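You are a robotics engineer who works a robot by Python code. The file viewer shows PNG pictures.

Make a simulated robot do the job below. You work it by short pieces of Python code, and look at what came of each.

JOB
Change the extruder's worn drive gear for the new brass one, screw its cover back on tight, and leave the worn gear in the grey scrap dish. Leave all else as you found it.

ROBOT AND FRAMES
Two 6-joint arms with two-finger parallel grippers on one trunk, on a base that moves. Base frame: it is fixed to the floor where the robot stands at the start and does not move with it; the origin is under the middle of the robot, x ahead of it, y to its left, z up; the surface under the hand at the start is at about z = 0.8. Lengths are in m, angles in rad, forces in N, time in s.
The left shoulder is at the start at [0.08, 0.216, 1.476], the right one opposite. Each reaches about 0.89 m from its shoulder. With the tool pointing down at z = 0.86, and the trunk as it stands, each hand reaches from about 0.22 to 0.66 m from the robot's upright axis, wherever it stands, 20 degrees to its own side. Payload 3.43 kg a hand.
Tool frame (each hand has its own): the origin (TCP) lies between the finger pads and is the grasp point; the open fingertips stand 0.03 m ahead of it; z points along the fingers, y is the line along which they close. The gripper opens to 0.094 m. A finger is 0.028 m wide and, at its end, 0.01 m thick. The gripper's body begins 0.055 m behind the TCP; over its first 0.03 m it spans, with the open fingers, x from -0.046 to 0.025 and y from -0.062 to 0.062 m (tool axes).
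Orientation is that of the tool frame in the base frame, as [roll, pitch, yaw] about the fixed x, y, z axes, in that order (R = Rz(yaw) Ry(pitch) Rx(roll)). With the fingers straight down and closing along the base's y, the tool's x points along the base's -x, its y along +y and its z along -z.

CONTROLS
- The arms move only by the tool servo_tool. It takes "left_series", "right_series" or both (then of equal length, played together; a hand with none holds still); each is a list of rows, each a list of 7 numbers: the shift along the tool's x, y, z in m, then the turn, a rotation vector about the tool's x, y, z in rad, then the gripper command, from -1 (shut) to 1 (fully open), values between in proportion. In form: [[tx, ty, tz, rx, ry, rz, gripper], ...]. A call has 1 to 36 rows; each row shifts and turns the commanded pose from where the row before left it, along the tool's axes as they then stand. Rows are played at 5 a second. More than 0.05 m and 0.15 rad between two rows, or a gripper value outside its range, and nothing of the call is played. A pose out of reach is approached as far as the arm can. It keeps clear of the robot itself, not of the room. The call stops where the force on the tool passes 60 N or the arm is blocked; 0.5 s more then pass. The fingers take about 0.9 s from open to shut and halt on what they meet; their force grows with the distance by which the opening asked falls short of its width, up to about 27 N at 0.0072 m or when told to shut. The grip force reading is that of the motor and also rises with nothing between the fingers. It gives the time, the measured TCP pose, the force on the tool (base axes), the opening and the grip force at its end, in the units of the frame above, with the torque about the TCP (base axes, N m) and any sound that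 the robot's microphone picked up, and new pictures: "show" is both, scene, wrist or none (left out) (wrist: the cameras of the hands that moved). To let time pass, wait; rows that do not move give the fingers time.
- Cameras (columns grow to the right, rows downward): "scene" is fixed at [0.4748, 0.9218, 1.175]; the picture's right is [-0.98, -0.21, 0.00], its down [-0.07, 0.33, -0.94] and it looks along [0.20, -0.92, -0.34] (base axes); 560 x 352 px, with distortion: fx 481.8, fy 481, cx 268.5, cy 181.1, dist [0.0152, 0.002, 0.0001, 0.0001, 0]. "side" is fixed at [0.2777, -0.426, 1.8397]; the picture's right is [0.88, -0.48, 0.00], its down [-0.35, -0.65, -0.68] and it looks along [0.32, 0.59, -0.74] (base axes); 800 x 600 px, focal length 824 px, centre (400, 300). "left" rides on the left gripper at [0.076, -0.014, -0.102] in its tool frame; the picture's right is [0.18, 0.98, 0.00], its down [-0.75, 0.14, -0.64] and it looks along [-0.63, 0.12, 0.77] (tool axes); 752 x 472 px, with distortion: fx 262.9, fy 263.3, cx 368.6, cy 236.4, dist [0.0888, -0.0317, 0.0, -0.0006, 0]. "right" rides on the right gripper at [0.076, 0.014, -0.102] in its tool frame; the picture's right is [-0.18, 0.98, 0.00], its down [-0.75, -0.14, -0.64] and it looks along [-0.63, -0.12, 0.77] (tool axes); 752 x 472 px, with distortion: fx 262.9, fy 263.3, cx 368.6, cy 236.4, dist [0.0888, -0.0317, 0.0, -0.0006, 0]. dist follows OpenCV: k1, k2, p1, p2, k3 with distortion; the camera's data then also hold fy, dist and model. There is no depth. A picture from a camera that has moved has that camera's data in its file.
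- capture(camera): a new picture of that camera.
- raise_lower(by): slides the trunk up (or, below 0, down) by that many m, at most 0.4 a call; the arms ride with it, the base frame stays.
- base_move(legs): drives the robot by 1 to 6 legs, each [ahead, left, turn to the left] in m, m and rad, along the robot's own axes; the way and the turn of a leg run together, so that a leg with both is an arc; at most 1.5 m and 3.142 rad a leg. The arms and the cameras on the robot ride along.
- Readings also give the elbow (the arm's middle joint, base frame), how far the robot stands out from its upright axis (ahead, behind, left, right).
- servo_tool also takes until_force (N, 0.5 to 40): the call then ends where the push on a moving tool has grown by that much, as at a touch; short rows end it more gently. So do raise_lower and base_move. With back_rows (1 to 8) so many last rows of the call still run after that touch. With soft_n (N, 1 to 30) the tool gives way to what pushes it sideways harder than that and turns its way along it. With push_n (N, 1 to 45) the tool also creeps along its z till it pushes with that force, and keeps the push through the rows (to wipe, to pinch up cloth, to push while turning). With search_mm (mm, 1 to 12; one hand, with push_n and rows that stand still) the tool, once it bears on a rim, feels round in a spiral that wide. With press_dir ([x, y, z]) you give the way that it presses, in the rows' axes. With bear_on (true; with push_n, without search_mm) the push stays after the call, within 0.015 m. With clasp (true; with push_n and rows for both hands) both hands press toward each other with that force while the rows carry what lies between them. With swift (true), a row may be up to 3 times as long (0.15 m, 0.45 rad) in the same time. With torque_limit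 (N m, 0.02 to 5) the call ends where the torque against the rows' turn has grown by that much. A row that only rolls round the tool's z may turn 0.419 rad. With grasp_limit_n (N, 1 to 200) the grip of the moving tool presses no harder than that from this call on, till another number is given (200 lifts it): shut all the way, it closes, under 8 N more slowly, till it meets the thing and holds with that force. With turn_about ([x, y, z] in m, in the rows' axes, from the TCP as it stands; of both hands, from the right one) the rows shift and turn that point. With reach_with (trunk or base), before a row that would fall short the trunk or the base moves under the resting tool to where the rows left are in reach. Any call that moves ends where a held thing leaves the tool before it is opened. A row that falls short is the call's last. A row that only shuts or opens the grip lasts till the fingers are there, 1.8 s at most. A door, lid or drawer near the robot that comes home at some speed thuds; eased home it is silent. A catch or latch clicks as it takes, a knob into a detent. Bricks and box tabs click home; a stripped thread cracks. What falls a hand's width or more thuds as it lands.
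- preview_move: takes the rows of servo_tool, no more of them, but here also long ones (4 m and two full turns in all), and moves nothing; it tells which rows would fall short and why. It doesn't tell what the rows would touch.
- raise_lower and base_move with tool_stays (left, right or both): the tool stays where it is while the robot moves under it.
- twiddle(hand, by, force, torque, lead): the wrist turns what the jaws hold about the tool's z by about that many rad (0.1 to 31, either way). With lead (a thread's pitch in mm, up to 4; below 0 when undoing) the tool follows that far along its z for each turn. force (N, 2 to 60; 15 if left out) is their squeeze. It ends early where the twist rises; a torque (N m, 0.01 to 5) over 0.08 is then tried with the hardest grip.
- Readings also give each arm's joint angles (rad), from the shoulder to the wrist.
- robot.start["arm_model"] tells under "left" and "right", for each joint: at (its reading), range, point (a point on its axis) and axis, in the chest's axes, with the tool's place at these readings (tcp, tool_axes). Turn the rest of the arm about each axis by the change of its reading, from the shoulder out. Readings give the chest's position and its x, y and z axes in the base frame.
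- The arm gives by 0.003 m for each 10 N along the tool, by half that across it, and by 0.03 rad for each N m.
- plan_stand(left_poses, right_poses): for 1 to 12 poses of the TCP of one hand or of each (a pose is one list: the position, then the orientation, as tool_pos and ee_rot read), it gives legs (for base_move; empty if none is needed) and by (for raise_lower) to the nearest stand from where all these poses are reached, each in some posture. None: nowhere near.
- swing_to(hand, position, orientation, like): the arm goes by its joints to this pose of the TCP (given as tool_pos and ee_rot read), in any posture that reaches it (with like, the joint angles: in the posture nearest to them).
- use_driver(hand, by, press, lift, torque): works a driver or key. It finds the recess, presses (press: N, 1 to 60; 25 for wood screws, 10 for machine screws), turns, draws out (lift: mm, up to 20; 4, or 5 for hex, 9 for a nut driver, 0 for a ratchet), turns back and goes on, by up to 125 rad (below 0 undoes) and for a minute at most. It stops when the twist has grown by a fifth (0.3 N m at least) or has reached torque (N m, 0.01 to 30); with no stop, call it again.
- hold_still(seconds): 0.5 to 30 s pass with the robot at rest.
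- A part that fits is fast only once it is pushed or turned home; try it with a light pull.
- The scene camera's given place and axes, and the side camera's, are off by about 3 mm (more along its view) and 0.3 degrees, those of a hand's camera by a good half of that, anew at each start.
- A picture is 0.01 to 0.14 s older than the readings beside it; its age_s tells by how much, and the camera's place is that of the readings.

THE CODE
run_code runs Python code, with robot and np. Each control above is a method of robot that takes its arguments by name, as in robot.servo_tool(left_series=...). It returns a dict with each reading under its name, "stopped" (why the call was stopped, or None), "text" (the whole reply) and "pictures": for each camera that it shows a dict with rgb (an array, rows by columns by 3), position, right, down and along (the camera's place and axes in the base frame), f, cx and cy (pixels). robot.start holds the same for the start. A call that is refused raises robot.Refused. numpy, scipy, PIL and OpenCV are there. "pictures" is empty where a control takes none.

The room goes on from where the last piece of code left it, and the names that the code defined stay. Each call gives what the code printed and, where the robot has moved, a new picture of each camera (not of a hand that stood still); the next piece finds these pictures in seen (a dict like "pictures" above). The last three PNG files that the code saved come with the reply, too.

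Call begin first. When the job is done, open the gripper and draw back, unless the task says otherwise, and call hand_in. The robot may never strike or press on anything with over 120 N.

Request:
begin()

```text
The code runs in /workdir/runs/start0.
t: 0.0
left_tool_pos: [0.434, 0.3353, 1.012]
left_ee_rot: [-3.141, 0.0, 3.141]
left_wrist_force: [-0.7, 0.1, -0.4]
left_torque: [0.05, -0.01, 0.01]
left_opening: 0.0942
left_gripper_force: 0.2
left_joint angles: [0.328, 0.089, 0.0, 1.913, 0.0, -2.002, -0.328]
left_elbow: [0.1462, 0.2377, 1.118]
right_tool_pos: [0.5522, -0.0341, 0.9729]
right_ee_rot: [3.141, 0.001, 3.141]
right_wrist_force: [-0.1, -0.2, 0.6]
right_torque: [0.01, -0.07, -0.01]
right_opening: 0.0941
right_gripper_force: 0.1
right_joint angles: [-0.367, 0.436, 0.0, 1.3, 0.0, -1.737, 0.367]
right_elbow: [0.2547, -0.1483, 1.1634]
trunk travel left (down, up): [-0.808, 0.032]
robot x, y, heading: [0.0042, -0.0011, 0.001]
stands out: [0.601, 0.332, 0.398, 0.306]
chest position: [0.0013, 0.0003, 1.4768]
chest axes: [[1.0, 0.0, -0.0002], [0.0, 1.0, -0.0001], [0.0002, 0.0001, 1.0]]
at 0 s; pictures: scene, right, left, side
```

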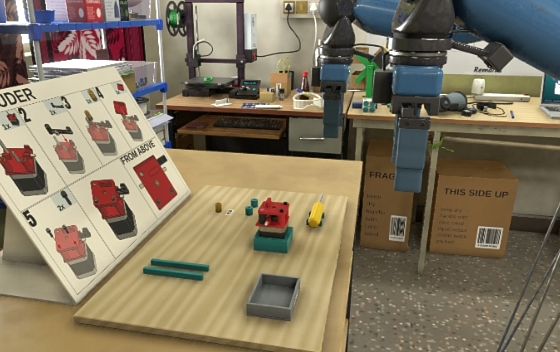

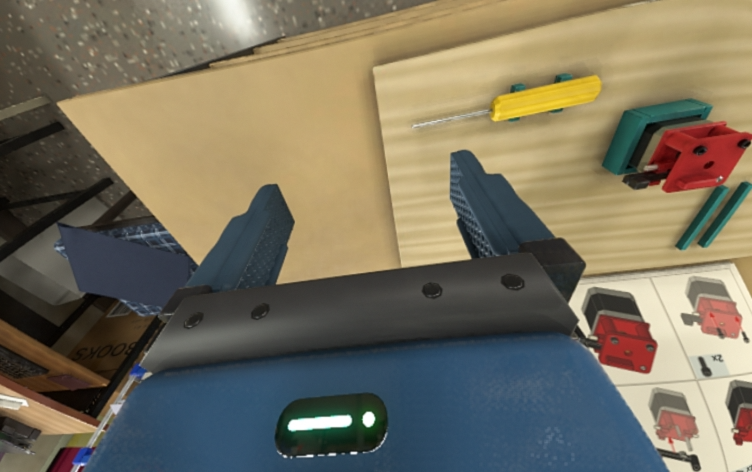

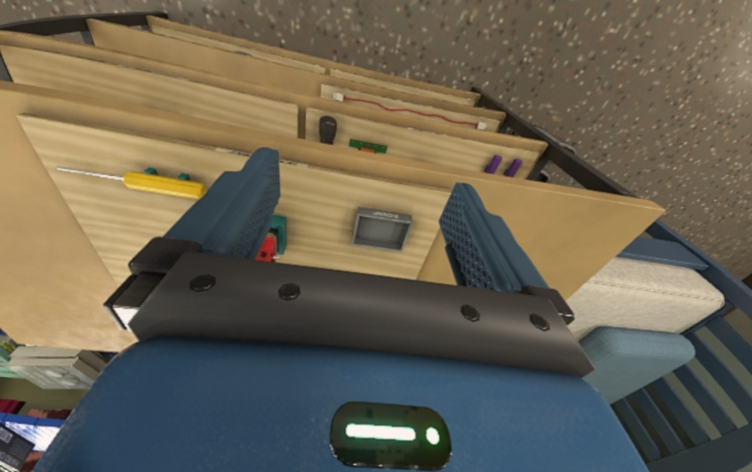

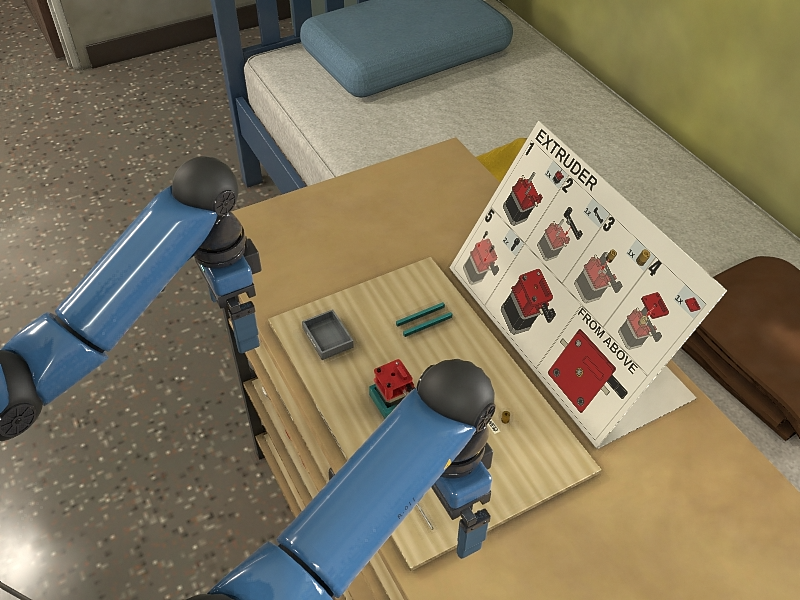

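```python
from PIL import Image
import cv2, json
print(robot.start.keys())
print(robot.start['arm_model'])
P=robot.start['pictures']
for k,v in P.items():
    print(k,{a:b for a,b in v.items() if a!='rgb'})
def crop(rgb,box,s,name):
    im=Image.fromarray(rgb).crop(box)
    im=im.resize((int(im.width*s),int(im.height*s)),Image.BICUBIC)
    im.save(name)
crop(P['side']['rgb'],(440,110,740,460),3.5,'a.png')
crop(P['scene']['rgb'],(0,60,360,350),3.5,'b.png')
crop(P['right']['rgb'],(400,50,752,270),3.5,'c.png')
```

```text
dict_keys(['stopped', 'text', 't', 'left_tool_pos', 'left_ee_rot', 'left_wrist_force', 'left_torque', 'left_opening', 'left_gripper_force', 'left_joint angles', 'left_elbow', 'right_tool_pos', 'right_ee_rot', 'right_wrist_force', 'right_torque', 'right_opening', 'right_gripper_force', 'right_joint angles', 'right_elbow', 'trunk travel left (down, up)', 'robot x, y, heading', 'stands out', 'chest position', 'chest axes', 'pictures', 'arm_model'])
{'left': {'at': [0.3283, 0.08866, 0.0, 1.91253, 0.0, -2.00119, -0.3283], 'range': [[-1.8675, 1.8675], [-1.15192, 2.16421], [0.0, 0.0], [0.03491, 2.56563], [-2.86234, 2.86234], [-2.00713, 2.00713], [-3.00197, 3.00197]], 'point': [[0.0796, 0.2155, 0.1021], [0.0797, 0.2155, 0.0002], [0.0888, 0.2186, -0.1081], [0.145, 0.2378, -0.3575], [0.2471, 0.2725, -0.3487], [0.4328, 0.3358, -0.2585], [0.4328, 0.3358, -0.3285]], 'axis': [[-0.0002, -0.0001, 1.0], [0.3224, -0.9466, 0.0], [0.0, 0.0, 0.0], [0.3224, -0.9466, 0.0], [-0.8601, -0.2929, -0.4175], [0.3224, -0.9466, 0.0], [-0.0003, -0.0001, 1.0]], 'slides': [False, False, False, False, False, False, False], 'tcp': [0.4329, 0.3358, -0.4635], 'tool_axes': [[-1.0, 0.0, -0.0003], [0.0, 1.0, 0.0001], [0.0003, 0.0001, -1.0]]}, 'right': {'at': [-0.36722, 0.43546, 0.0, 1.30027, -0.00017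, -1.7359, 0.36722], 'range': [[-1.8675, 1.8675], [-1.15192, 2.16421], [0.0, 0.0], [0.03491, 2.56563], [-2.86234, 2.86234], [-2.00713, 2.00713], [-3.00197, 3.00197]], 'point': [[0.0796, -0.2157, 0.1021], [0.0797, -0.2157, 0.0002], [0.1225, -0.1992, -0.0984], [0.2538, -0.1487, -0.3127], [0.353, -0.1106, -0.3325], [0.5518, -0.0341, -0.297], [0.5518, -0.0341, -0.367]], 'axis': [[0.0002, 0.0001, -1.0], [0.3591, -0.9333, 0.0], [0.0, 0.0, 0.0], [0.3591, -0.9333, 0.0], [0.9206, 0.3542, 0.1646], [0.3591, -0.9333, 0.0001], [0.0002, 0.0, -1.0]], 'slides': [False, False, False, False, False, False, False], 'tcp': [0.5518, -0.0341, -0.502], 'tool_axes': [[-1.0, 0.0, -0.0002], [0.0, 1.0, 0.0], [0.0002, 0.0, -1.0]]}}
scene {'position': array([0.4748, 0.9218, 1.175 ]), 'right': array([-0.9775, -0.211 ,  0.    ]), 'down': array([-0.0715,  0.331 , -0.9409]), 'along': array([ 0.1985, -0.9197, -0.3386]), 'f': 481.8, 'cx': 268.5, 'cy': 181.1, 'fy': 481.0, 'dist': array([0.0152, 0.002 , 0.0001, 0.0001, 0.    ]), 'model': 'radial', 'age_s': 0.096}
right {'position': array([ 0.4754, -0.0195,  1.0754]), 'right': array([0.1837, 0.983 , 0.    ]), 'down': array([ 0.7541, -0.1408,  0.6415]), 'along': array([ 0.6306, -0.1178, -0.7671]), 'f': 262.9, 'cx': 368.6, 'cy': 236.4, 'fy': 263.3, 'dist': array([ 0.0888, -0.0317,  0.    , -0.0006,  0.    ]), 'model': 'radial', 'age_s': 0.036}
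left {'position': array([0.3568, 0.3223, 1.115 ]), 'right': array([-0.1853,  0.9827,  0.0012]), 'down': array([0.7537, 0.1414, 0.6418]), 'along': array([ 0.6305,  0.1199, -0.7669]), 'f': 262.9, 'cx': 368.6, 'cy': 236.4, 'fy': 263.3, 'dist': array([ 0.0888, -0.0317,  0.    , -0.0006,  0.    ]), 'model': 'radial', 'age_s': 0.038}
side {'position': array([ 0.2777, -0.426 ,  1.8397]), 'right': array([ 0.8783, -0.4781,  0.    ]), 'down': array([-0.3517, -0.6462, -0.6773]), 'along': array([ 0.3238,  0.5949, -0.7357]), 'f': 824.2, 'cx': 400.0, 'cy': 300.0, 'age_s': 0.09}
at 0 s; pictures: a.png, b.png, c.png
```

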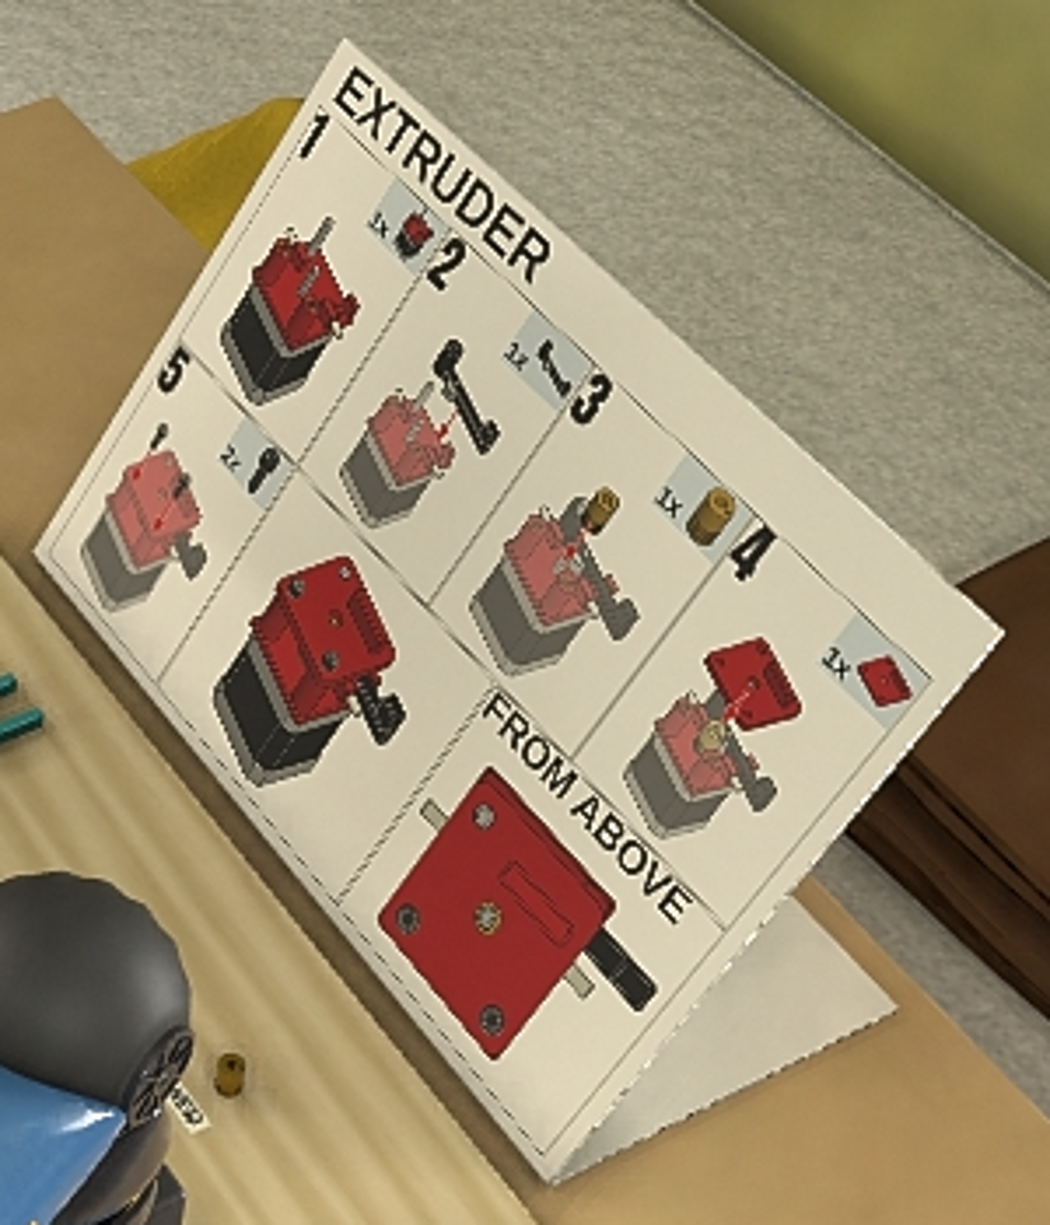

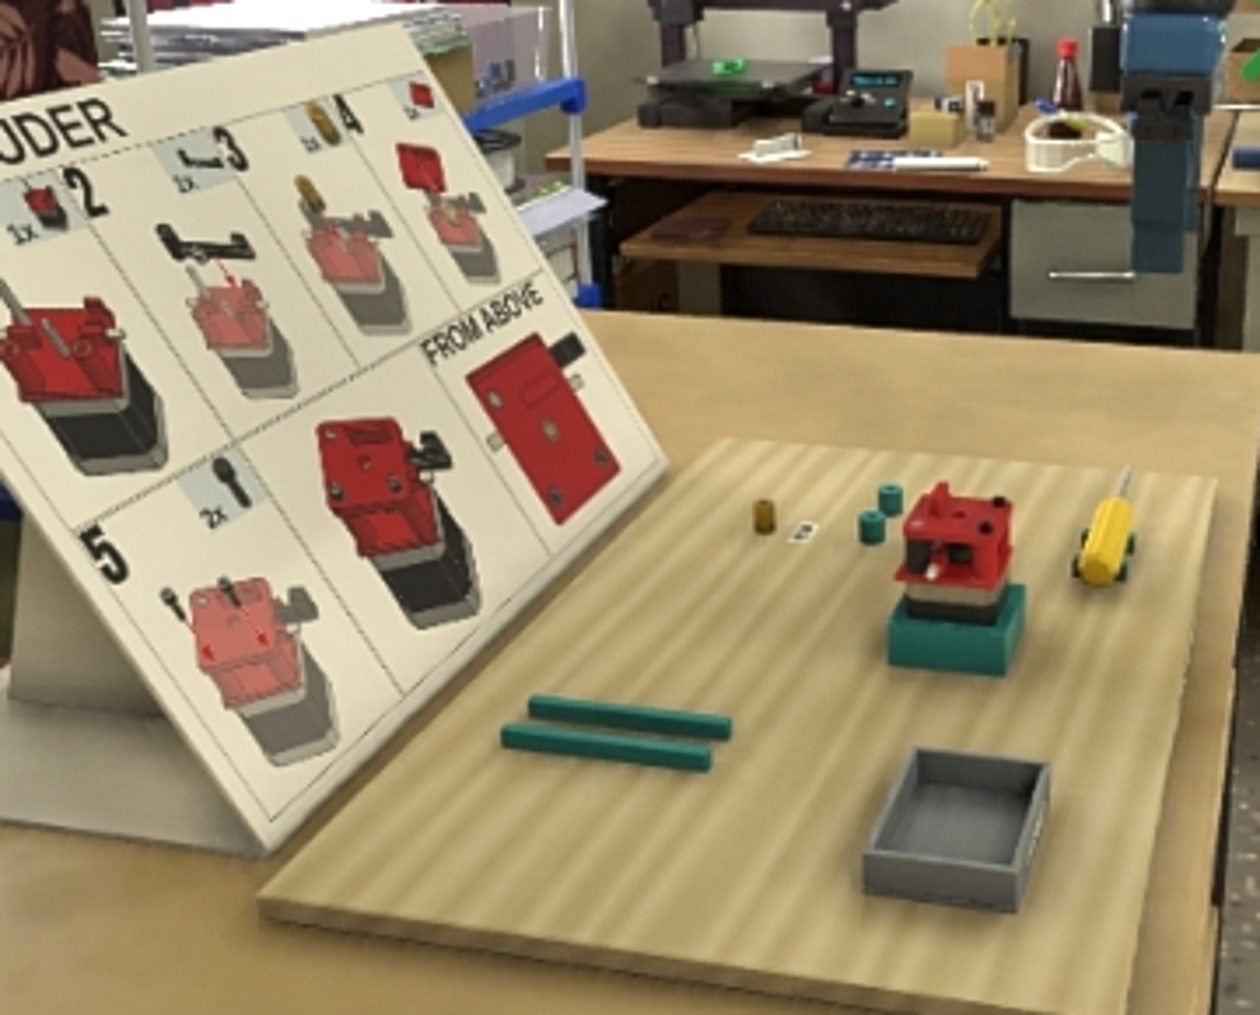

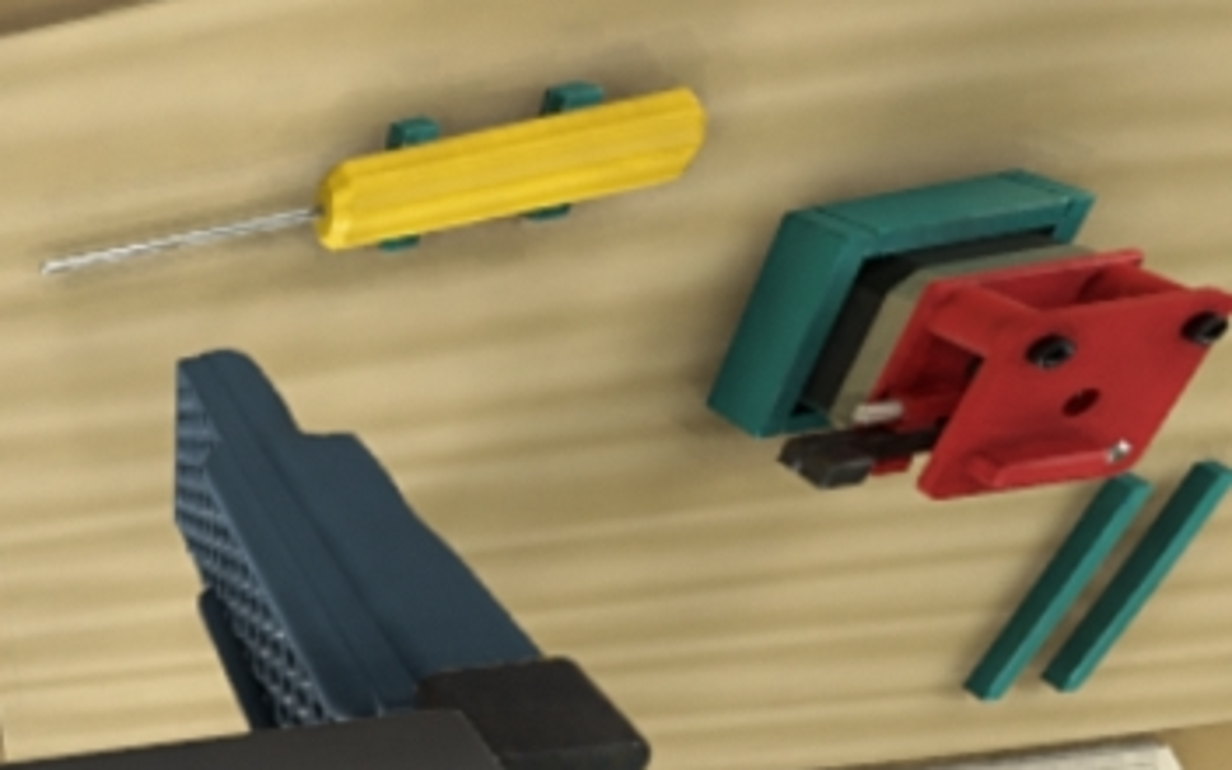

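```python
from scipy.spatial.transform import Rotation as Rot
np.set_printoptions(precision=4,suppress=True,linewidth=150)
def Kd(c):
    K=np.array([[c['f'],0,c['cx']],[0,c.get('fy',c['f']),c['cy']],[0,0,1.]])
    d=np.array(c.get('dist',np.zeros(5)),float)
    return K,d
def camR(c):
    R=np.array([c['right'],c['down'],c['along']],float).T
    u,s,vt=np.linalg.svd(R); return u@vt
def ray(c,uv):
    K,d=Kd(c)
    p=cv2.undistortPointsIter(np.array([[uv]],float),K,d,None,None,(3,100,1e-9))[0,0]
    v=camR(c)@np.array([p[0],p[1],1]); return np.array(c['position'],float),v/np.linalg.norm(v)
def onz(c,uv,z):
    o,v=ray(c,uv); return o+v*(z-o[2])/v[2]
def proj(c,X):
    K,d=Kd(c); X=np.atleast_2d(np.array(X,float))
    Y=(X-np.array(c['position']))@camR(c)
    x=Y[:,0]/Y[:,2];y=Y[:,1]/Y[:,2];r2=x*x+y*y
    k=1+d[0]*r2+d[1]*r2**2+d[4]*r2**3
    xd=x*k+2*d[2]*x*y+d[3]*(r2+2*x*x); yd=y*k+d[2]*(r2+2*y*y)+2*d[3]*x*y
    return np.squeeze(np.c_[K[0,0]*xd+K[0,2],K[1,1]*yd+K[1,2]])
def tri(*obs):
    A=np.zeros((3,3));b=np.zeros(3);rs=[]
    for c,uv in obs:
        o,v=ray(c,uv);M=np.eye(3)-np.outer(v,v);A+=M;b+=M@o;rs.append((o,M))
    X=np.linalg.solve(A,b)
    return X,[round(float(np.linalg.norm(M@(X-o)))*1000,2) for o,M in rs]
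S0=P
sc=lambda x,y:(x/3.5,60+y/3.5)
rc=lambda x,y:(400+x/3.5,50+y/3.5)
print('screwR',tri((P['scene'],sc(999,500)),(P['right'],rc(1052,350))))
print('screwL',tri((P['scene'],sc(987,526)),(P['right'],rc(1207,326))))
print('tip',tri((P['scene'],sc(1128,467)),(P['right'],rc(42,268)),(P['left'],(57,169))))
print('butt',tri((P['scene'],sc(1098,570)),(P['right'],rc(702,125))))
print('gear',tri((P['scene'],sc(764,503)),(P['side'],(440+230/3.5,110+1062/3.5))))
print('board corner',tri((P['scene'],sc(1217,479)),(P['right'],(374,68)),(P['left'],(20,115)),(P['side'],(412,566))))
print('board corner2',tri((P['scene'],sc(259,900)),(P['side'],(432,257))))
print('board corner3',tri((P['scene'],sc(722,438)),(P['side'],(601,470))))
for n,p in dict(h1=(890,490),h2=(872,516),dish=(960,810),r1=(530,700),r2=(730,720),r3=(502,732),r4=(710,752)).items():
    print(n,onz(P['scene'],sc(*p),0.825))
```

```text
screwR (array([0.6016, 0.2063, 0.8764]), [0.66, 0.66])
screwL (array([0.6015, 0.2373, 0.8763]), [0.7, 0.7])
tip (array([0.5621, 0.0048, 0.8216]), [2.65, 0.34, 2.89])
butt (array([0.5599, 0.1574, 0.8225]), [0.67, 0.67])
gear (array([0.7487, 0.1164, 0.8267]), [2.96, 2.96])
board corner (array([ 0.5137, -0.0193,  0.8088]), [4.05, 2.63, 0.83, 5.48])
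board corner2 (array([0.8271, 0.4695, 0.8086]), [4.06, 4.06])
board corner3 (array([ 0.8215, -0.0211,  0.8094]), [3.58, 3.58])
h1 [0.684  0.0827 0.825 ]
h2 [0.6846 0.1205 0.825 ]
dish [0.5824 0.3873 0.825 ]
r1 [0.776  0.3434 0.825 ]
r2 [0.6883 0.3417 0.825 ]
r3 [0.7756 0.3703 0.825 ]
r4 [0.6878 0.3675 0.825 ]
at 0 s; pictures: none, as the robot has not moved
```

```python
L=dict(robot.start)
print(repr(L['left_tool_pos']),repr(L['left_ee_rot']))
G={'left':1.0,'right':1.0}
def upd(r):
    global L
    L.update({k:v for k,v in r.items() if k!='pictures'}); return r
def pose(h):
    return np.array(L[h+'_tool_pos'],float),Rot.from_euler('xyz',L[h+'_ee_rot']).as_matrix()
def Rz(a): return Rot.from_euler('z',a).as_matrix()
def Rx(a): return Rot.from_euler('x',a).as_matrix()
def Ry(a): return Rot.from_euler('y',a).as_matrix()
D0=np.diag([-1.,1,-1])
def down(yaw=0): return Rz(yaw)@D0
def eul(R): return Rot.from_matrix(R).as_euler('xyz').tolist()
def rows_between(p0,R0,p1,R1,g,step=0.03,rstep=0.1,n=None):
    rv=Rot.from_matrix(R0.T@R1).as_rotvec()
    if n is None: n=max(1,int(np.ceil(np.linalg.norm(p1-p0)/step)),int(np.ceil(np.linalg.norm(rv)/rstep)))
    rows=[];R=R0.copy();dR=Rot.from_rotvec(rv/n).as_matrix()
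    for i in range(n):
        rows.append([*map(float,R.T@((p1-p0)/n)),*map(float,rv/n),float(g)]);R=R@dR
    return rows
def brief(h,r=None):
    p,R=pose(h)
    print(h,'t',L['t'],'p',p,'rot',np.array(L[h+'_ee_rot']),'F',L[h+'_wrist_force'],'T',L[h+'_torque'],'open',L[h+'_opening'],'gf',L[h+'_gripper_force'],'stop',L['stopped'])
    if r is not None:
        for ln in r['text'].split('\n'):
            key=ln.split(':')[0]
            if key not in robot.start and not ln.startswith('at '): print('   >',ln)
def servo(h,rows,**kw):
    r=None
    for i in range(0,len(rows),36):
        r=upd(robot.servo_tool(**{h+'_series':rows[i:i+36]},**kw))
        if r['stopped']: break
    return r
def goto(h,p=None,R=None,g=None,step=0.03,rstep=0.1,quiet=False,**kw):
    p0,R0=pose(h)
    if g is not None: G[h]=g
    p=p0 if p is None else np.array(p,float); R=R0 if R is None else R
    r=servo(h,rows_between(p0,R0,p,R,G[h],step,rstep),**kw)
    if not quiet or r['stopped']: brief(h,r)
    return r
def shift(h,d,g=None,step=0.03,quiet=False,**kw):
    p0,R0=pose(h)
    return goto(h,p0+np.array(d,float),R0,g,step,quiet=quiet,**kw)
def gcmd(w): return float(np.clip(2*w/0.094-1,-1,1))
def grip(h,g,**kw):
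    G[h]=g
    r=servo(h,[[0,0,0,0,0,0,float(g)]],**kw); brief(h,r); return r
def prev(h,*poses):
    p0,R0=pose(h);rows=[]
    for p,R in poses:
        rows+=rows_between(p0,R0,np.array(p,float),R,G[h],n=1);p0,R0=np.array(p,float),R
    return robot.preview_move(**{h+'_series':rows})['text']
def cap(n):
    r=robot.capture(camera=n); return r['pictures'][n]
def ps(p,R): return [*map(float,p),*eul(R)]
print(prev('left',([0.617,0.222,0.95],down())))
print(robot.plan_stand(left_poses=[ps([0.617,0.222,0.88],down()),ps([0.617,0.222,1.03],down()),ps([0.73,0.355,0.84],down()),ps([0.58,0.39,0.86],down())],right_poses=[ps([0.617,0.222,0.88],down()),ps([0.75,0.116,0.84],down()),ps([0.56,0.1,0.84],down(1.57))])['text'])
```

```text
[0.434, 0.3353, 1.012] [-3.141, 0.0, 3.141]
every row is in reach
legs: None
by: None
at 0 s; pictures: scene, side
```

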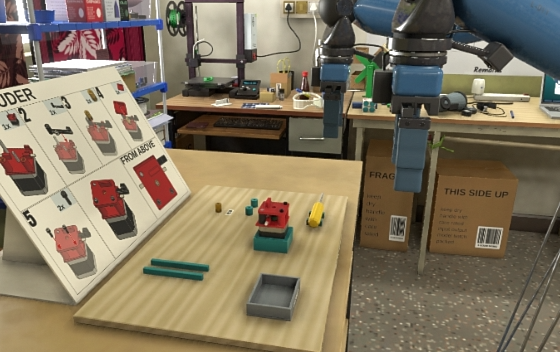

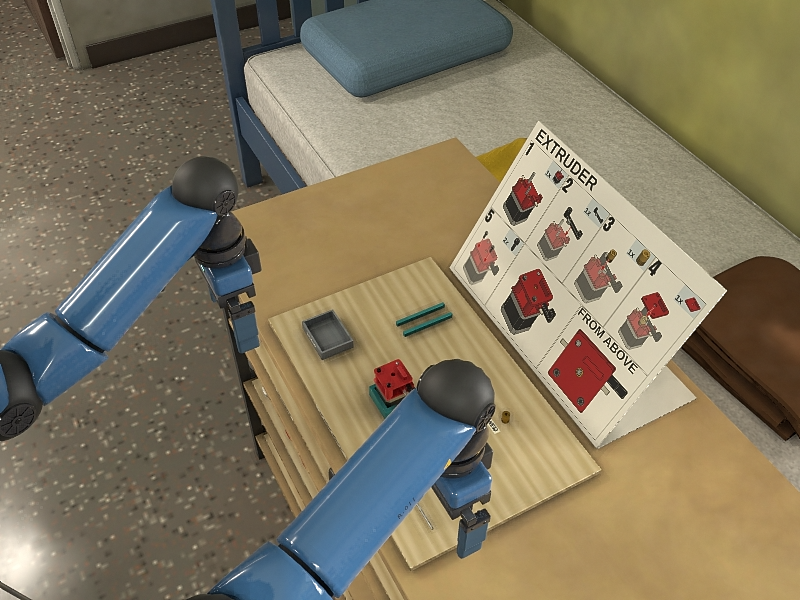

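```python
from scipy.optimize import least_squares
AM=robot.start['arm_model']
def fk(h,q,allpts=False):
    m=AM[h];R=np.eye(3);t=np.zeros(3);pts=[]
    for i in range(7):
        pts.append(R@np.array(m['point'][i])+t)
        a=np.array(m['axis'][i],float)
        if np.linalg.norm(a)<.5: continue
        Ri=Rot.from_rotvec(a/np.linalg.norm(a)*(q[i]-m['at'][i])).as_matrix();c=np.array(m['point'][i])
        t=t+R@(c-Ri@c);R=R@Ri
    p=R@np.array(m['tcp'])+t;Rt=R@np.array(m['tool_axes']).T
    return (p,Rt,pts) if allpts else (p,Rt)
idx=[0,1,3,4,5,6]
def ik(h,p,R,chest,q0=None,tries=6):
    rg=np.array(AM[h]['range'])[idx];best=[]
    rs=np.random.RandomState(0)
    def f(x):
        q=np.zeros(7);q[idx]=x;pp,RR=fk(h,q)
        return np.r_[pp+chest-p,0.3*Rot.from_matrix(RR.T@R).as_rotvec()]
    for k in range(tries):
        x0=np.array(q0 if q0 is not None else L[h+'_joint angles'])[idx] if k==0 else rs.uniform(rg[:,0],rg[:,1])
        s=least_squares(f,np.clip(x0,rg[:,0]+1e-3,rg[:,1]-1e-3),bounds=(rg[:,0],rg[:,1]),max_nfev=60)
        if np.linalg.norm(s.fun)<1e-3 and not any(np.abs(s.x-b).max()<.05 for b in best): best.append(s.x)
    return best
for bx,by,bz in [(0.08,0.2,1.477),(0.1,0.2,1.42),(0.12,0.2,1.477)]:
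    ch=np.array([bx,by,bz]);print(ch)
    for h,p,R in [('left',[0.617,0.222,0.88],down()),('right',[0.617,0.222,0.88],down()),('right',[0.6,0.222,1.03],down()),('right',[0.75,0.116,0.84],down()),('left',[0.73,0.355,0.84],down()),('left',[0.58,0.39,0.86],down()),('left',[0.56,0.1,0.84],down(-1.57)),('right',[0.56,0.1,0.84],down(1.57))]:
        print(' ',h,p,ik(h,np.array(p),R,ch,tries=1))
```

```text
[0.08  0.2   1.477]
  left [0.617, 0.222, 0.88] [array([-0.4003,  0.4366,  0.9987,  0.0001, -1.4356,  0.4003])]
  right [0.617, 0.222, 0.88] [array([-0.4793,  0.5125,  0.8737, -0.0001, -1.3866,  0.4793])]
  right [0.6, 0.222, 1.03] [array([-0.495 ,  0.4414,  1.4646, -0.0001, -1.9064,  0.495 ])]
  right [0.75, 0.116, 0.84] []
  left [0.73, 0.355, 0.84] []
  left [0.58, 0.39, 0.86] [array([-0.0606,  0.1986,  1.2856,  0.0001, -1.4845,  0.0606])]
  left [0.56, 0.1, 0.84] [array([-0.6674,  0.5643,  0.6488,  0.0002, -1.2133, -0.9027])]
  right [0.56, 0.1, 0.84] [array([-0.2814,  0.2   ,  1.2194, -0.0001, -1.4197, -1.2885])]
[0.1  0.2  1.42]
  left [0.617, 0.222, 0.88] [array([-0.4166,  0.3483,  1.3156,  0.0001, -1.6642,  0.4166])]
  right [0.617, 0.222, 0.88] [array([-0.4979,  0.4102,  1.221 , -0.0001, -1.6316,  0.4979])]
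  right [0.6, 0.222, 1.03] []
  right [0.75, 0.116, 0.84] []
  left [0.73, 0.355, 0.84] [array([-0.1095,  0.6751,  0.642 ,  0.0001, -1.3173,  0.1095])]
  left [0.58, 0.39, 0.86] [array([-0.0636,  0.1233,  1.5628,  0.0001, -1.6864,  0.0637])]
  left [0.56, 0.1, 0.84] [array([-0.6924,  0.4142,  1.0888,  0.0002, -1.5032, -0.8776])]
  right [0.56, 0.1, 0.84] [array([-0.2954,  0.1149,  1.5107, -0.0001, -1.626 , -1.2746])]
[0.12  0.2   1.477]
  left [0.617, 0.222, 0.88] [array([-0.4343,  0.3092,  1.1941,  0.0001, -1.5035,  0.4342])]
  right [0.617, 0.222, 0.88] [array([-0.5178,  0.3777,  1.0912, -0.0001, -1.4692,  0.5178])]
  right [0.6, 0.222, 1.03] [array([-0.5358,  0.3457,  1.6138, -0.0001, -1.9599,  0.5358])]
  right [0.75, 0.116, 0.84] []
  left [0.73, 0.355, 0.84] []
  left [0.58, 0.39, 0.86] [array([-0.067 ,  0.0802,  1.4367,  0.0001, -1.5172,  0.067 ])]
  left [0.56, 0.1, 0.84] [array([-0.7191,  0.418 ,  0.8971,  0.0002, -1.3154, -0.8509])]
  right [0.56, 0.1, 0.84] [array([-0.3108,  0.0843,  1.368 , -0.0001, -1.4526, -1.2592])]
at 0 s; pictures: none, as the robot has not moved
```

```python
print(onz(P['side'],(234,210),0.8),onz(P['side'],(457,138),0.8),onz(P['side'],(260,457),0.0),onz(P['side'],(250,185),0.0))
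print(onz(P['left'],(665,209),0.8),onz(P['left'],(0,82),0.8),onz(P['right'],(58,102),0.8))
print(onz(P['left'],(478,90),0.0),onz(P['left'],(160,14),0.0))
crop(P['side']['rgb'],(150,180,450,600),2.5,'a.png')
print(robot.plan_stand(left_poses=[ps([0.617,0.222,0.88],down()),ps([0.75,0.355,0.84],down())],right_poses=[ps([0.617,0.222,0.88],down())])['text'])
```

```text
[0.5689 0.7708 0.8   ] [1.0605 0.7625 0.8   ] [0.5067 0.7505 0.    ] [ 0.8889  1.7891 -0.    ]
[0.4933 0.7606 0.8   ] [ 0.4844 -0.0331  0.8   ] [ 0.492  -0.3119  0.8   ]
[0.5074 0.7634 0.    ] [ 0.5044 -0.3112  0.    ]
legs: [[0.15, 0.3, 0.0], [0.0, 0.0, -0.262]]
by: -0.1
at 0 s; pictures: scene, side, a.png
```

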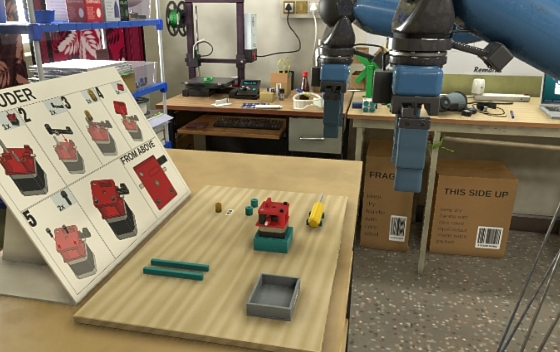

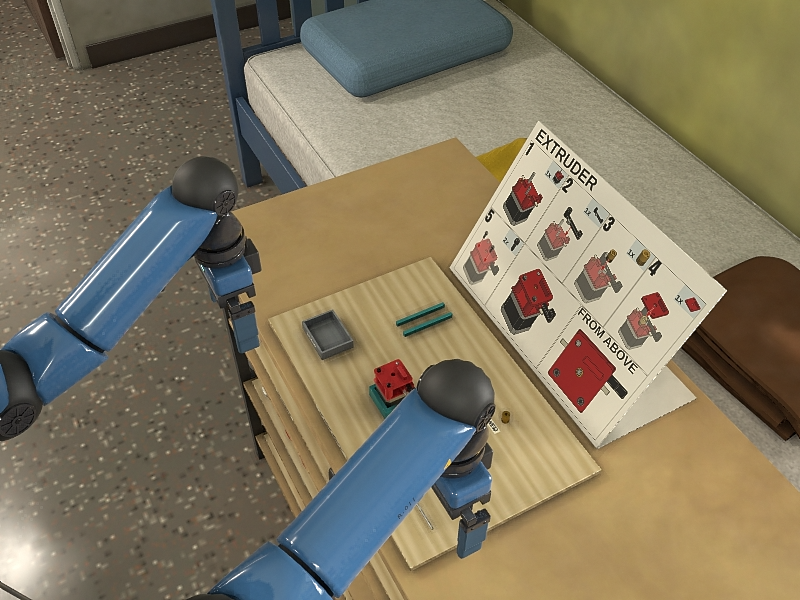

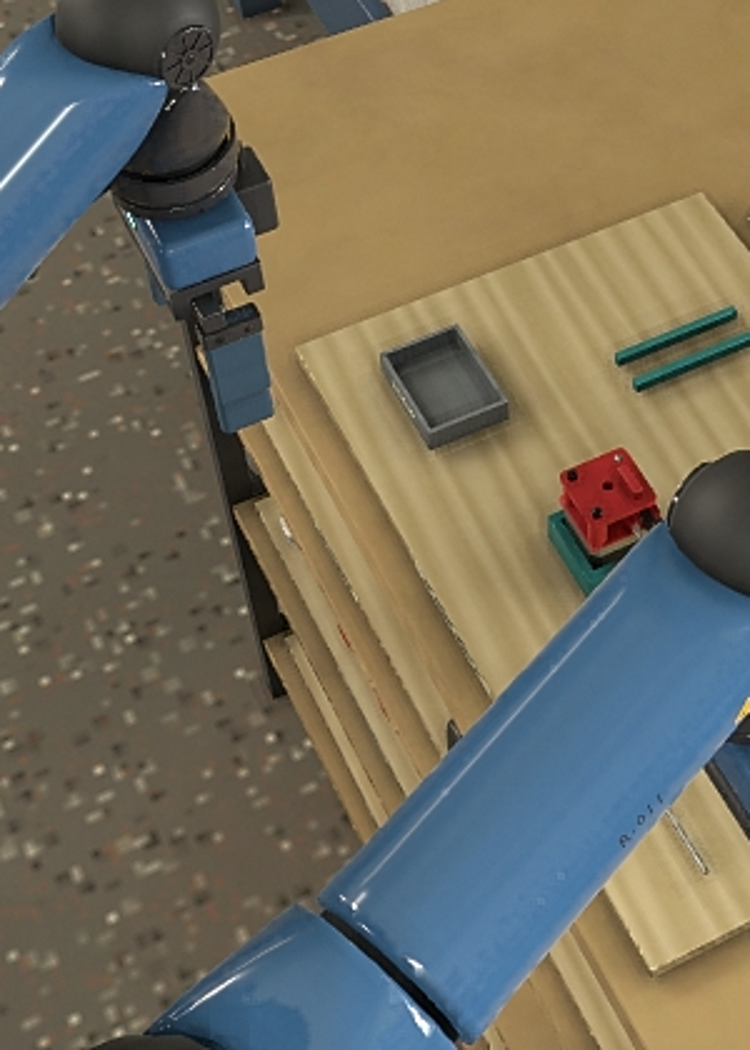

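```python
goto('right',[0.47,-0.2,1.0],down())
r=upd(robot.base_move(legs=[[0.11,0.2,0]]));print(r['text'])
```

```text
right t 2.0 p [ 0.4699 -0.2025  0.9998] rot [3.141 0.001 3.141] F [0.6, 0.9, 0.1] T [0.0, 0.01, 0.03] open 0.0941 gf 0.0 stop None
   > right joints allow a turn about the tool's z of: [2.967, -2.967]
t: 4.3
left_tool_pos: [0.5474, 0.5379, 1.0113]
left_ee_rot: [-3.14, -0.002, 3.139]
left_wrist_force: [0.0, 1.0, 0.3]
left_torque: [-0.02, -0.03, -0.01]
left_opening: 0.0942
left_gripper_force: 0.0
left_joint angles: [0.328, 0.089, 0.0, 1.911, 0.0, -2.0, -0.328]
left_elbow: [0.2589, 0.4405, 1.1182]
right_tool_pos: [0.5846, -0.0014, 0.9999]
right_ee_rot: [-3.141, 0.0, 3.14]
right_wrist_force: [-0.7, 0.5, -0.2]
right_torque: [-0.01, 0.01, 0.01]
right_opening: 0.0941
right_gripper_force: 0.0
right_joint angles: [-0.033, 0.126, 0.0, 1.824, 0.0, -1.95, 0.033]
right_elbow: [0.2723, -0.0121, 1.121]
trunk travel left (down, up): [-0.808, 0.032]
robot x, y, heading: [0.1115, 0.1998, 0.001]
stands out: [0.518, 0.411, 0.4, 0.361]
chest position: [0.1137, 0.2037, 1.4757]
chest axes: [[1.0, -0.0014, -0.0014], [0.0014, 1.0, -0.0021], [0.0014, 0.0021, 1.0]]
at 4 s; pictures: scene, right, left, side
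```

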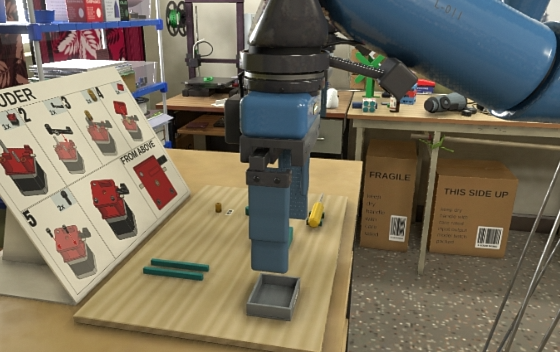

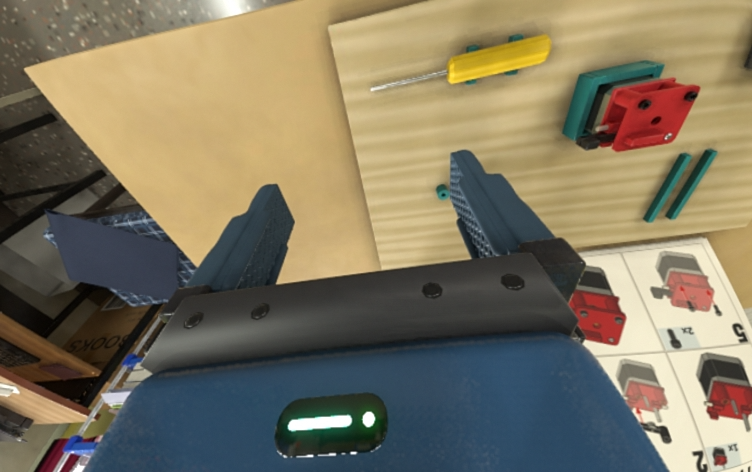

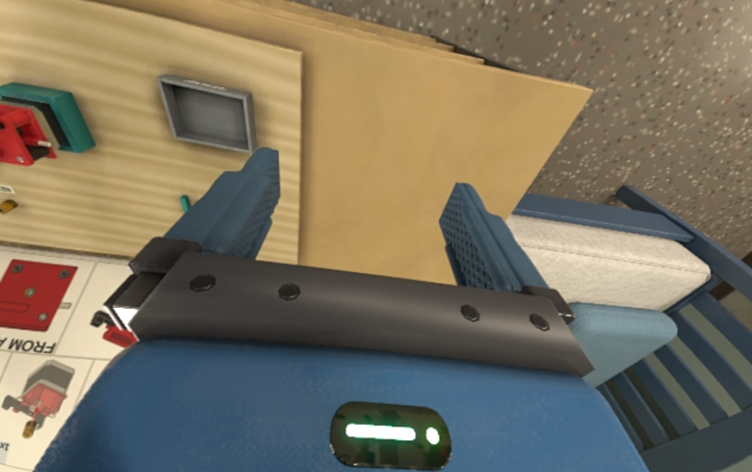

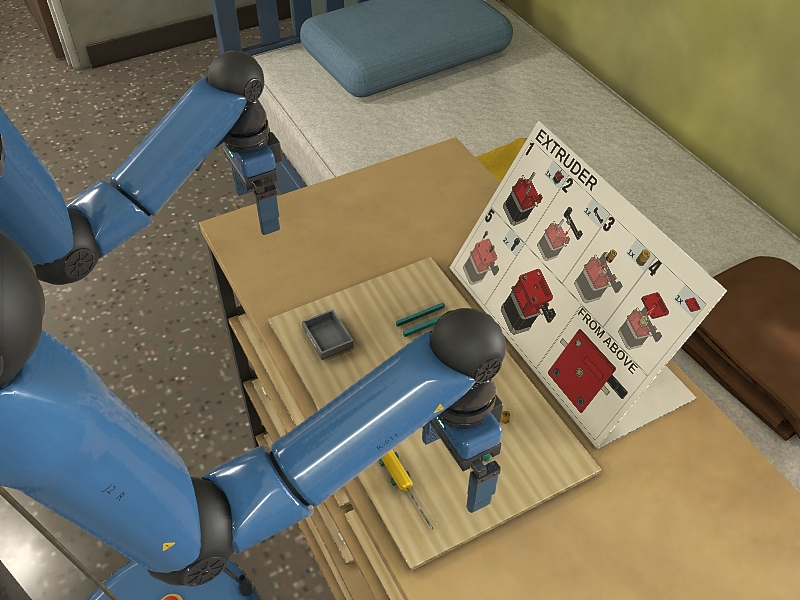

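```python
V={}
def look(name,h):
    c=cap(h);c=dict(c);c['pose']=pose(h);c['h']=h;V[name]=c;return c
def zoom(c,X,half=60,s=8,name='a.png',marks=None,uv=None,grid=True,gamma=1.0):
    u,v=(proj(c,X) if uv is None else uv)
    hx,hy=(half,half) if np.isscalar(half) else half
    x0,y0=int(round(u))-hx,int(round(v))-hy
    im=np.array(Image.fromarray(c['rgb']).crop((x0,y0,x0+2*hx,y0+2*hy)))
    if gamma!=1: im=(255*(im/255.)**gamma).astype(np.uint8)
    im=cv2.resize(im,None,fx=s,fy=s,interpolation=cv2.INTER_CUBIC)
    T=lambda p:(int(round((p[0]-x0+.5)*s-.5)),int(round((p[1]-y0+.5)*s-.5)))
    if grid:
        st=10 if s>=5 else 20
        for x in range((x0//st+1)*st,x0+2*hx,st):
            a=T((x,y0))[0];cv2.line(im,(a,0),(a,8),(255,255,255),1);cv2.putText(im,str(x),(a-14,20),0,.4,(255,255,255),1)
        for y in range((y0//st+1)*st,y0+2*hy,st):
            a=T((x0,y))[1];cv2.line(im,(0,a),(8,a),(255,255,255),1);cv2.putText(im,str(y),(10,a+4),0,.4,(255,255,255),1)
    if marks is not None:
        for m in np.atleast_2d(proj(c,marks)): cv2.circle(im,T(m),2,(0,255,255),-1)
    if name: Image.fromarray(im).save(name);print(name,'origin',x0,y0,'scale',s)
    return im
goto('right',[0.61,0.222,0.96],down())
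goto('right',[0.61,0.222,0.935],down())
upd(robot.hold_still(seconds=0.5));brief('right')
c=look('e1','right')
zoom(c,[0.617,0.222,0.87],70,7)
```

```text
right t 6.4 p [0.6088 0.221  0.958 ] rot [-3.137 -0.002  3.14 ] F [0.2, -1.0, 0.0] T [-0.01, -0.02, -0.04] open 0.0941 gf 0.0 stop None
   > right joints allow a turn about the tool's z of: [2.443, -3.491]
right t 7.1 p [0.61   0.2224 0.9349] rot [-3.139 -0.003  3.139] F [0.1, -0.3, 0.2] T [-0.02, 0.0, 0.0] open 0.0941 gf 0.1 stop None
   > right joints allow a turn about the tool's z of: [2.443, -3.491]
right t 7.6 p [0.6095 0.2221 0.9352] rot [-3.139 -0.001  3.139] F [0.2, -0.6, -0.9] T [0.01, -0.02, 0.02] open 0.0941 gf 0.1 stop None
a.png origin 300 105 scale 7
at 8 s; pictures: scene, right, side, a.png
```

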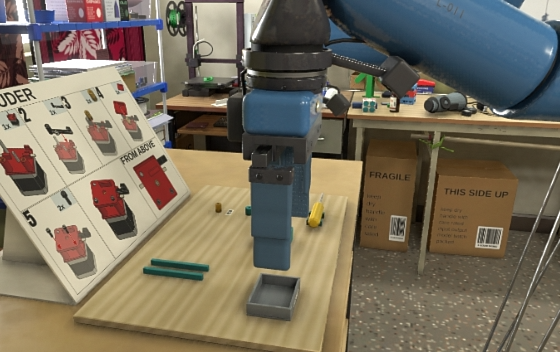

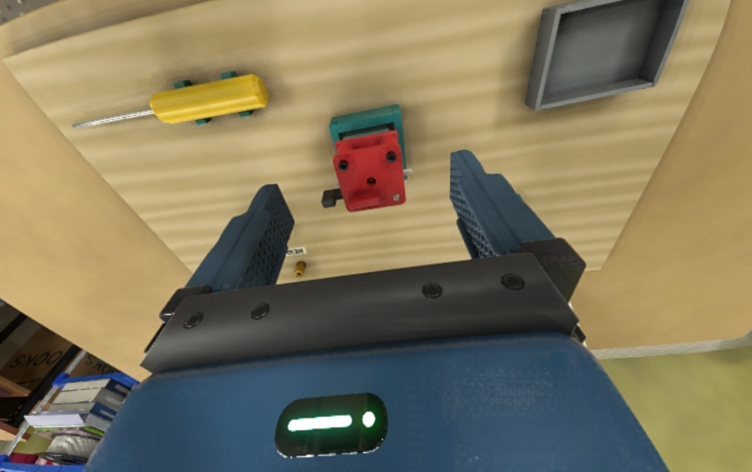

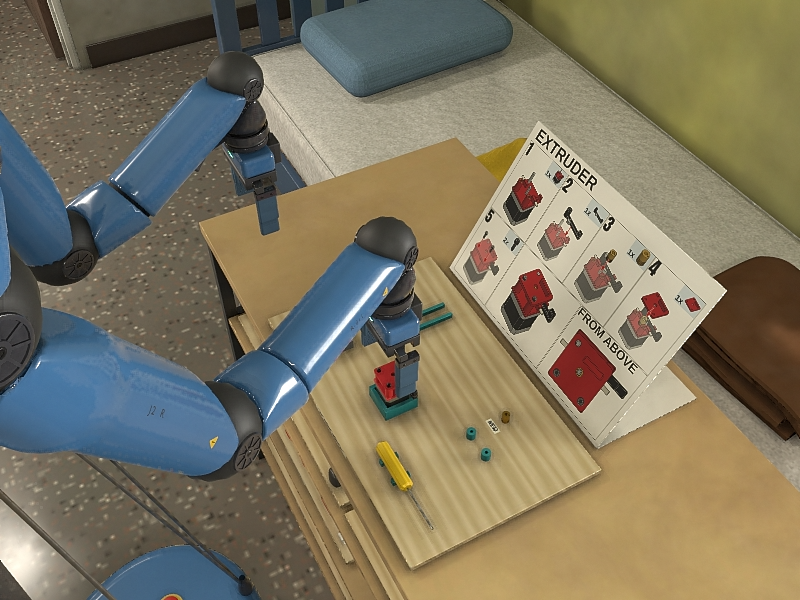

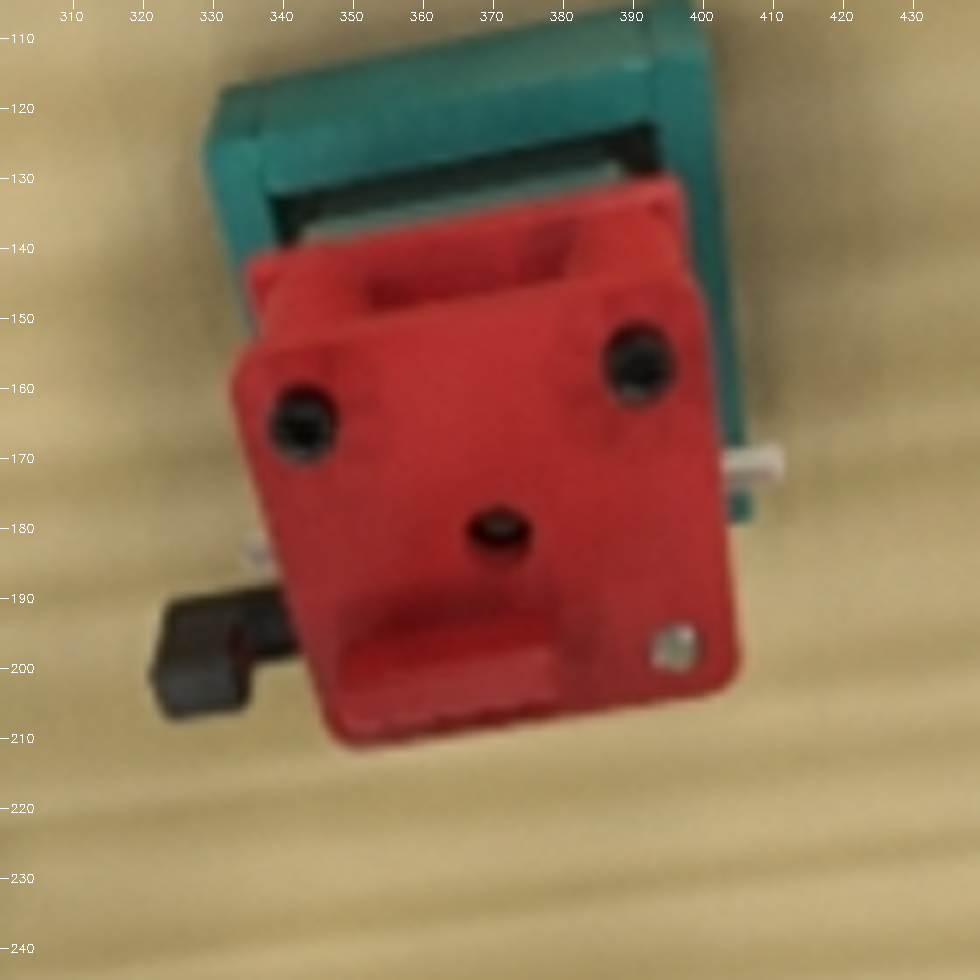

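```python
def settle(h,p,R,tol=0.0005,n=3,**kw):
    p=np.array(p,float)
    for i in range(n):
        p0,R0=pose(h)
        if i and np.linalg.norm(p-p0)<tol and Rot.from_matrix(R0.T@R).magnitude()<0.004: break
        rows=rows_between(p0,R0,p,R,G[h],kw.get('step',0.03),kw.get('rstep',0.12))+[[0,0,0,0,0,0,float(G[h])]]*2
        r=servo(h,rows)
        if r['stopped']: brief(h,r);raise RuntimeError('stopped '+str(r['stopped']))
    return r
E=np.array([0.617,0.222,0.876])
ims=[]
k=0
for yaw,off,z in [(0,0.045,0.935),(0.8,0.02,0.935),(1.57,0.0,0.935),(1.57,0.045,0.935),(2.3,0.03,0.935),(-0.8,0.03,0.935),(-1.57,0.0,0.935),(-1.57,0.045,0.935),(0,0.02,1.0)]:
    p=E+Rz(yaw)@np.array([off,0,0]);p[2]=z
    settle('right',p,down(yaw));k+=1
    print(p-pose('right')[0],L['right_joint angles'])
    c=look('r%d'%k,'right');ims.append(zoom(c,E,55,3,None,grid=False))
Image.fromarray(np.vstack([np.hstack(ims[i:i+3]) for i in (0,3,6)])).save('a.png')
```

```text
[-0.0001  0.0002 -0.0007] [-0.466, 0.51, 0.0, 1.065, 0.005, -1.571, 0.459]
[0.0003 0.0002 0.0004] [-0.52, 0.442, 0.0, 1.169, 0.005, -1.614, -0.279]
[0.0001 0.001  0.0008] [-0.511, 0.374, 0.0, 1.272, -0.002, -1.646, -1.059]
[-0.0005 -0.0014 -0.0002] [-0.592, 0.454, 0.0, 1.15, -0.002, -1.604, -0.979]
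[ 0.0012 -0.0005  0.0011] [-0.569, 0.36, 0.0, 1.295, 0.009, -1.658, -1.731]
[-0.0007  0.0007 -0.0017] [-0.45, 0.4, 0.0, 1.239, 0.003, -1.635, 1.25]
[ 0.0003 -0.0006 -0.0004] [-0.511, 0.377, 0.0, 1.271, 0.0, -1.648, 2.079]
[-0.0011  0.0005  0.0007] [-0.428, 0.314, 0.0, 1.363, 0.0, -1.679, 1.995]
[ 0.002  -0.0005  0.0015] [-0.492, 0.438, 0.0, 1.375, 0.003, -1.815, 0.487]
at 41 s; pictures: scene, right, side, a.png
```

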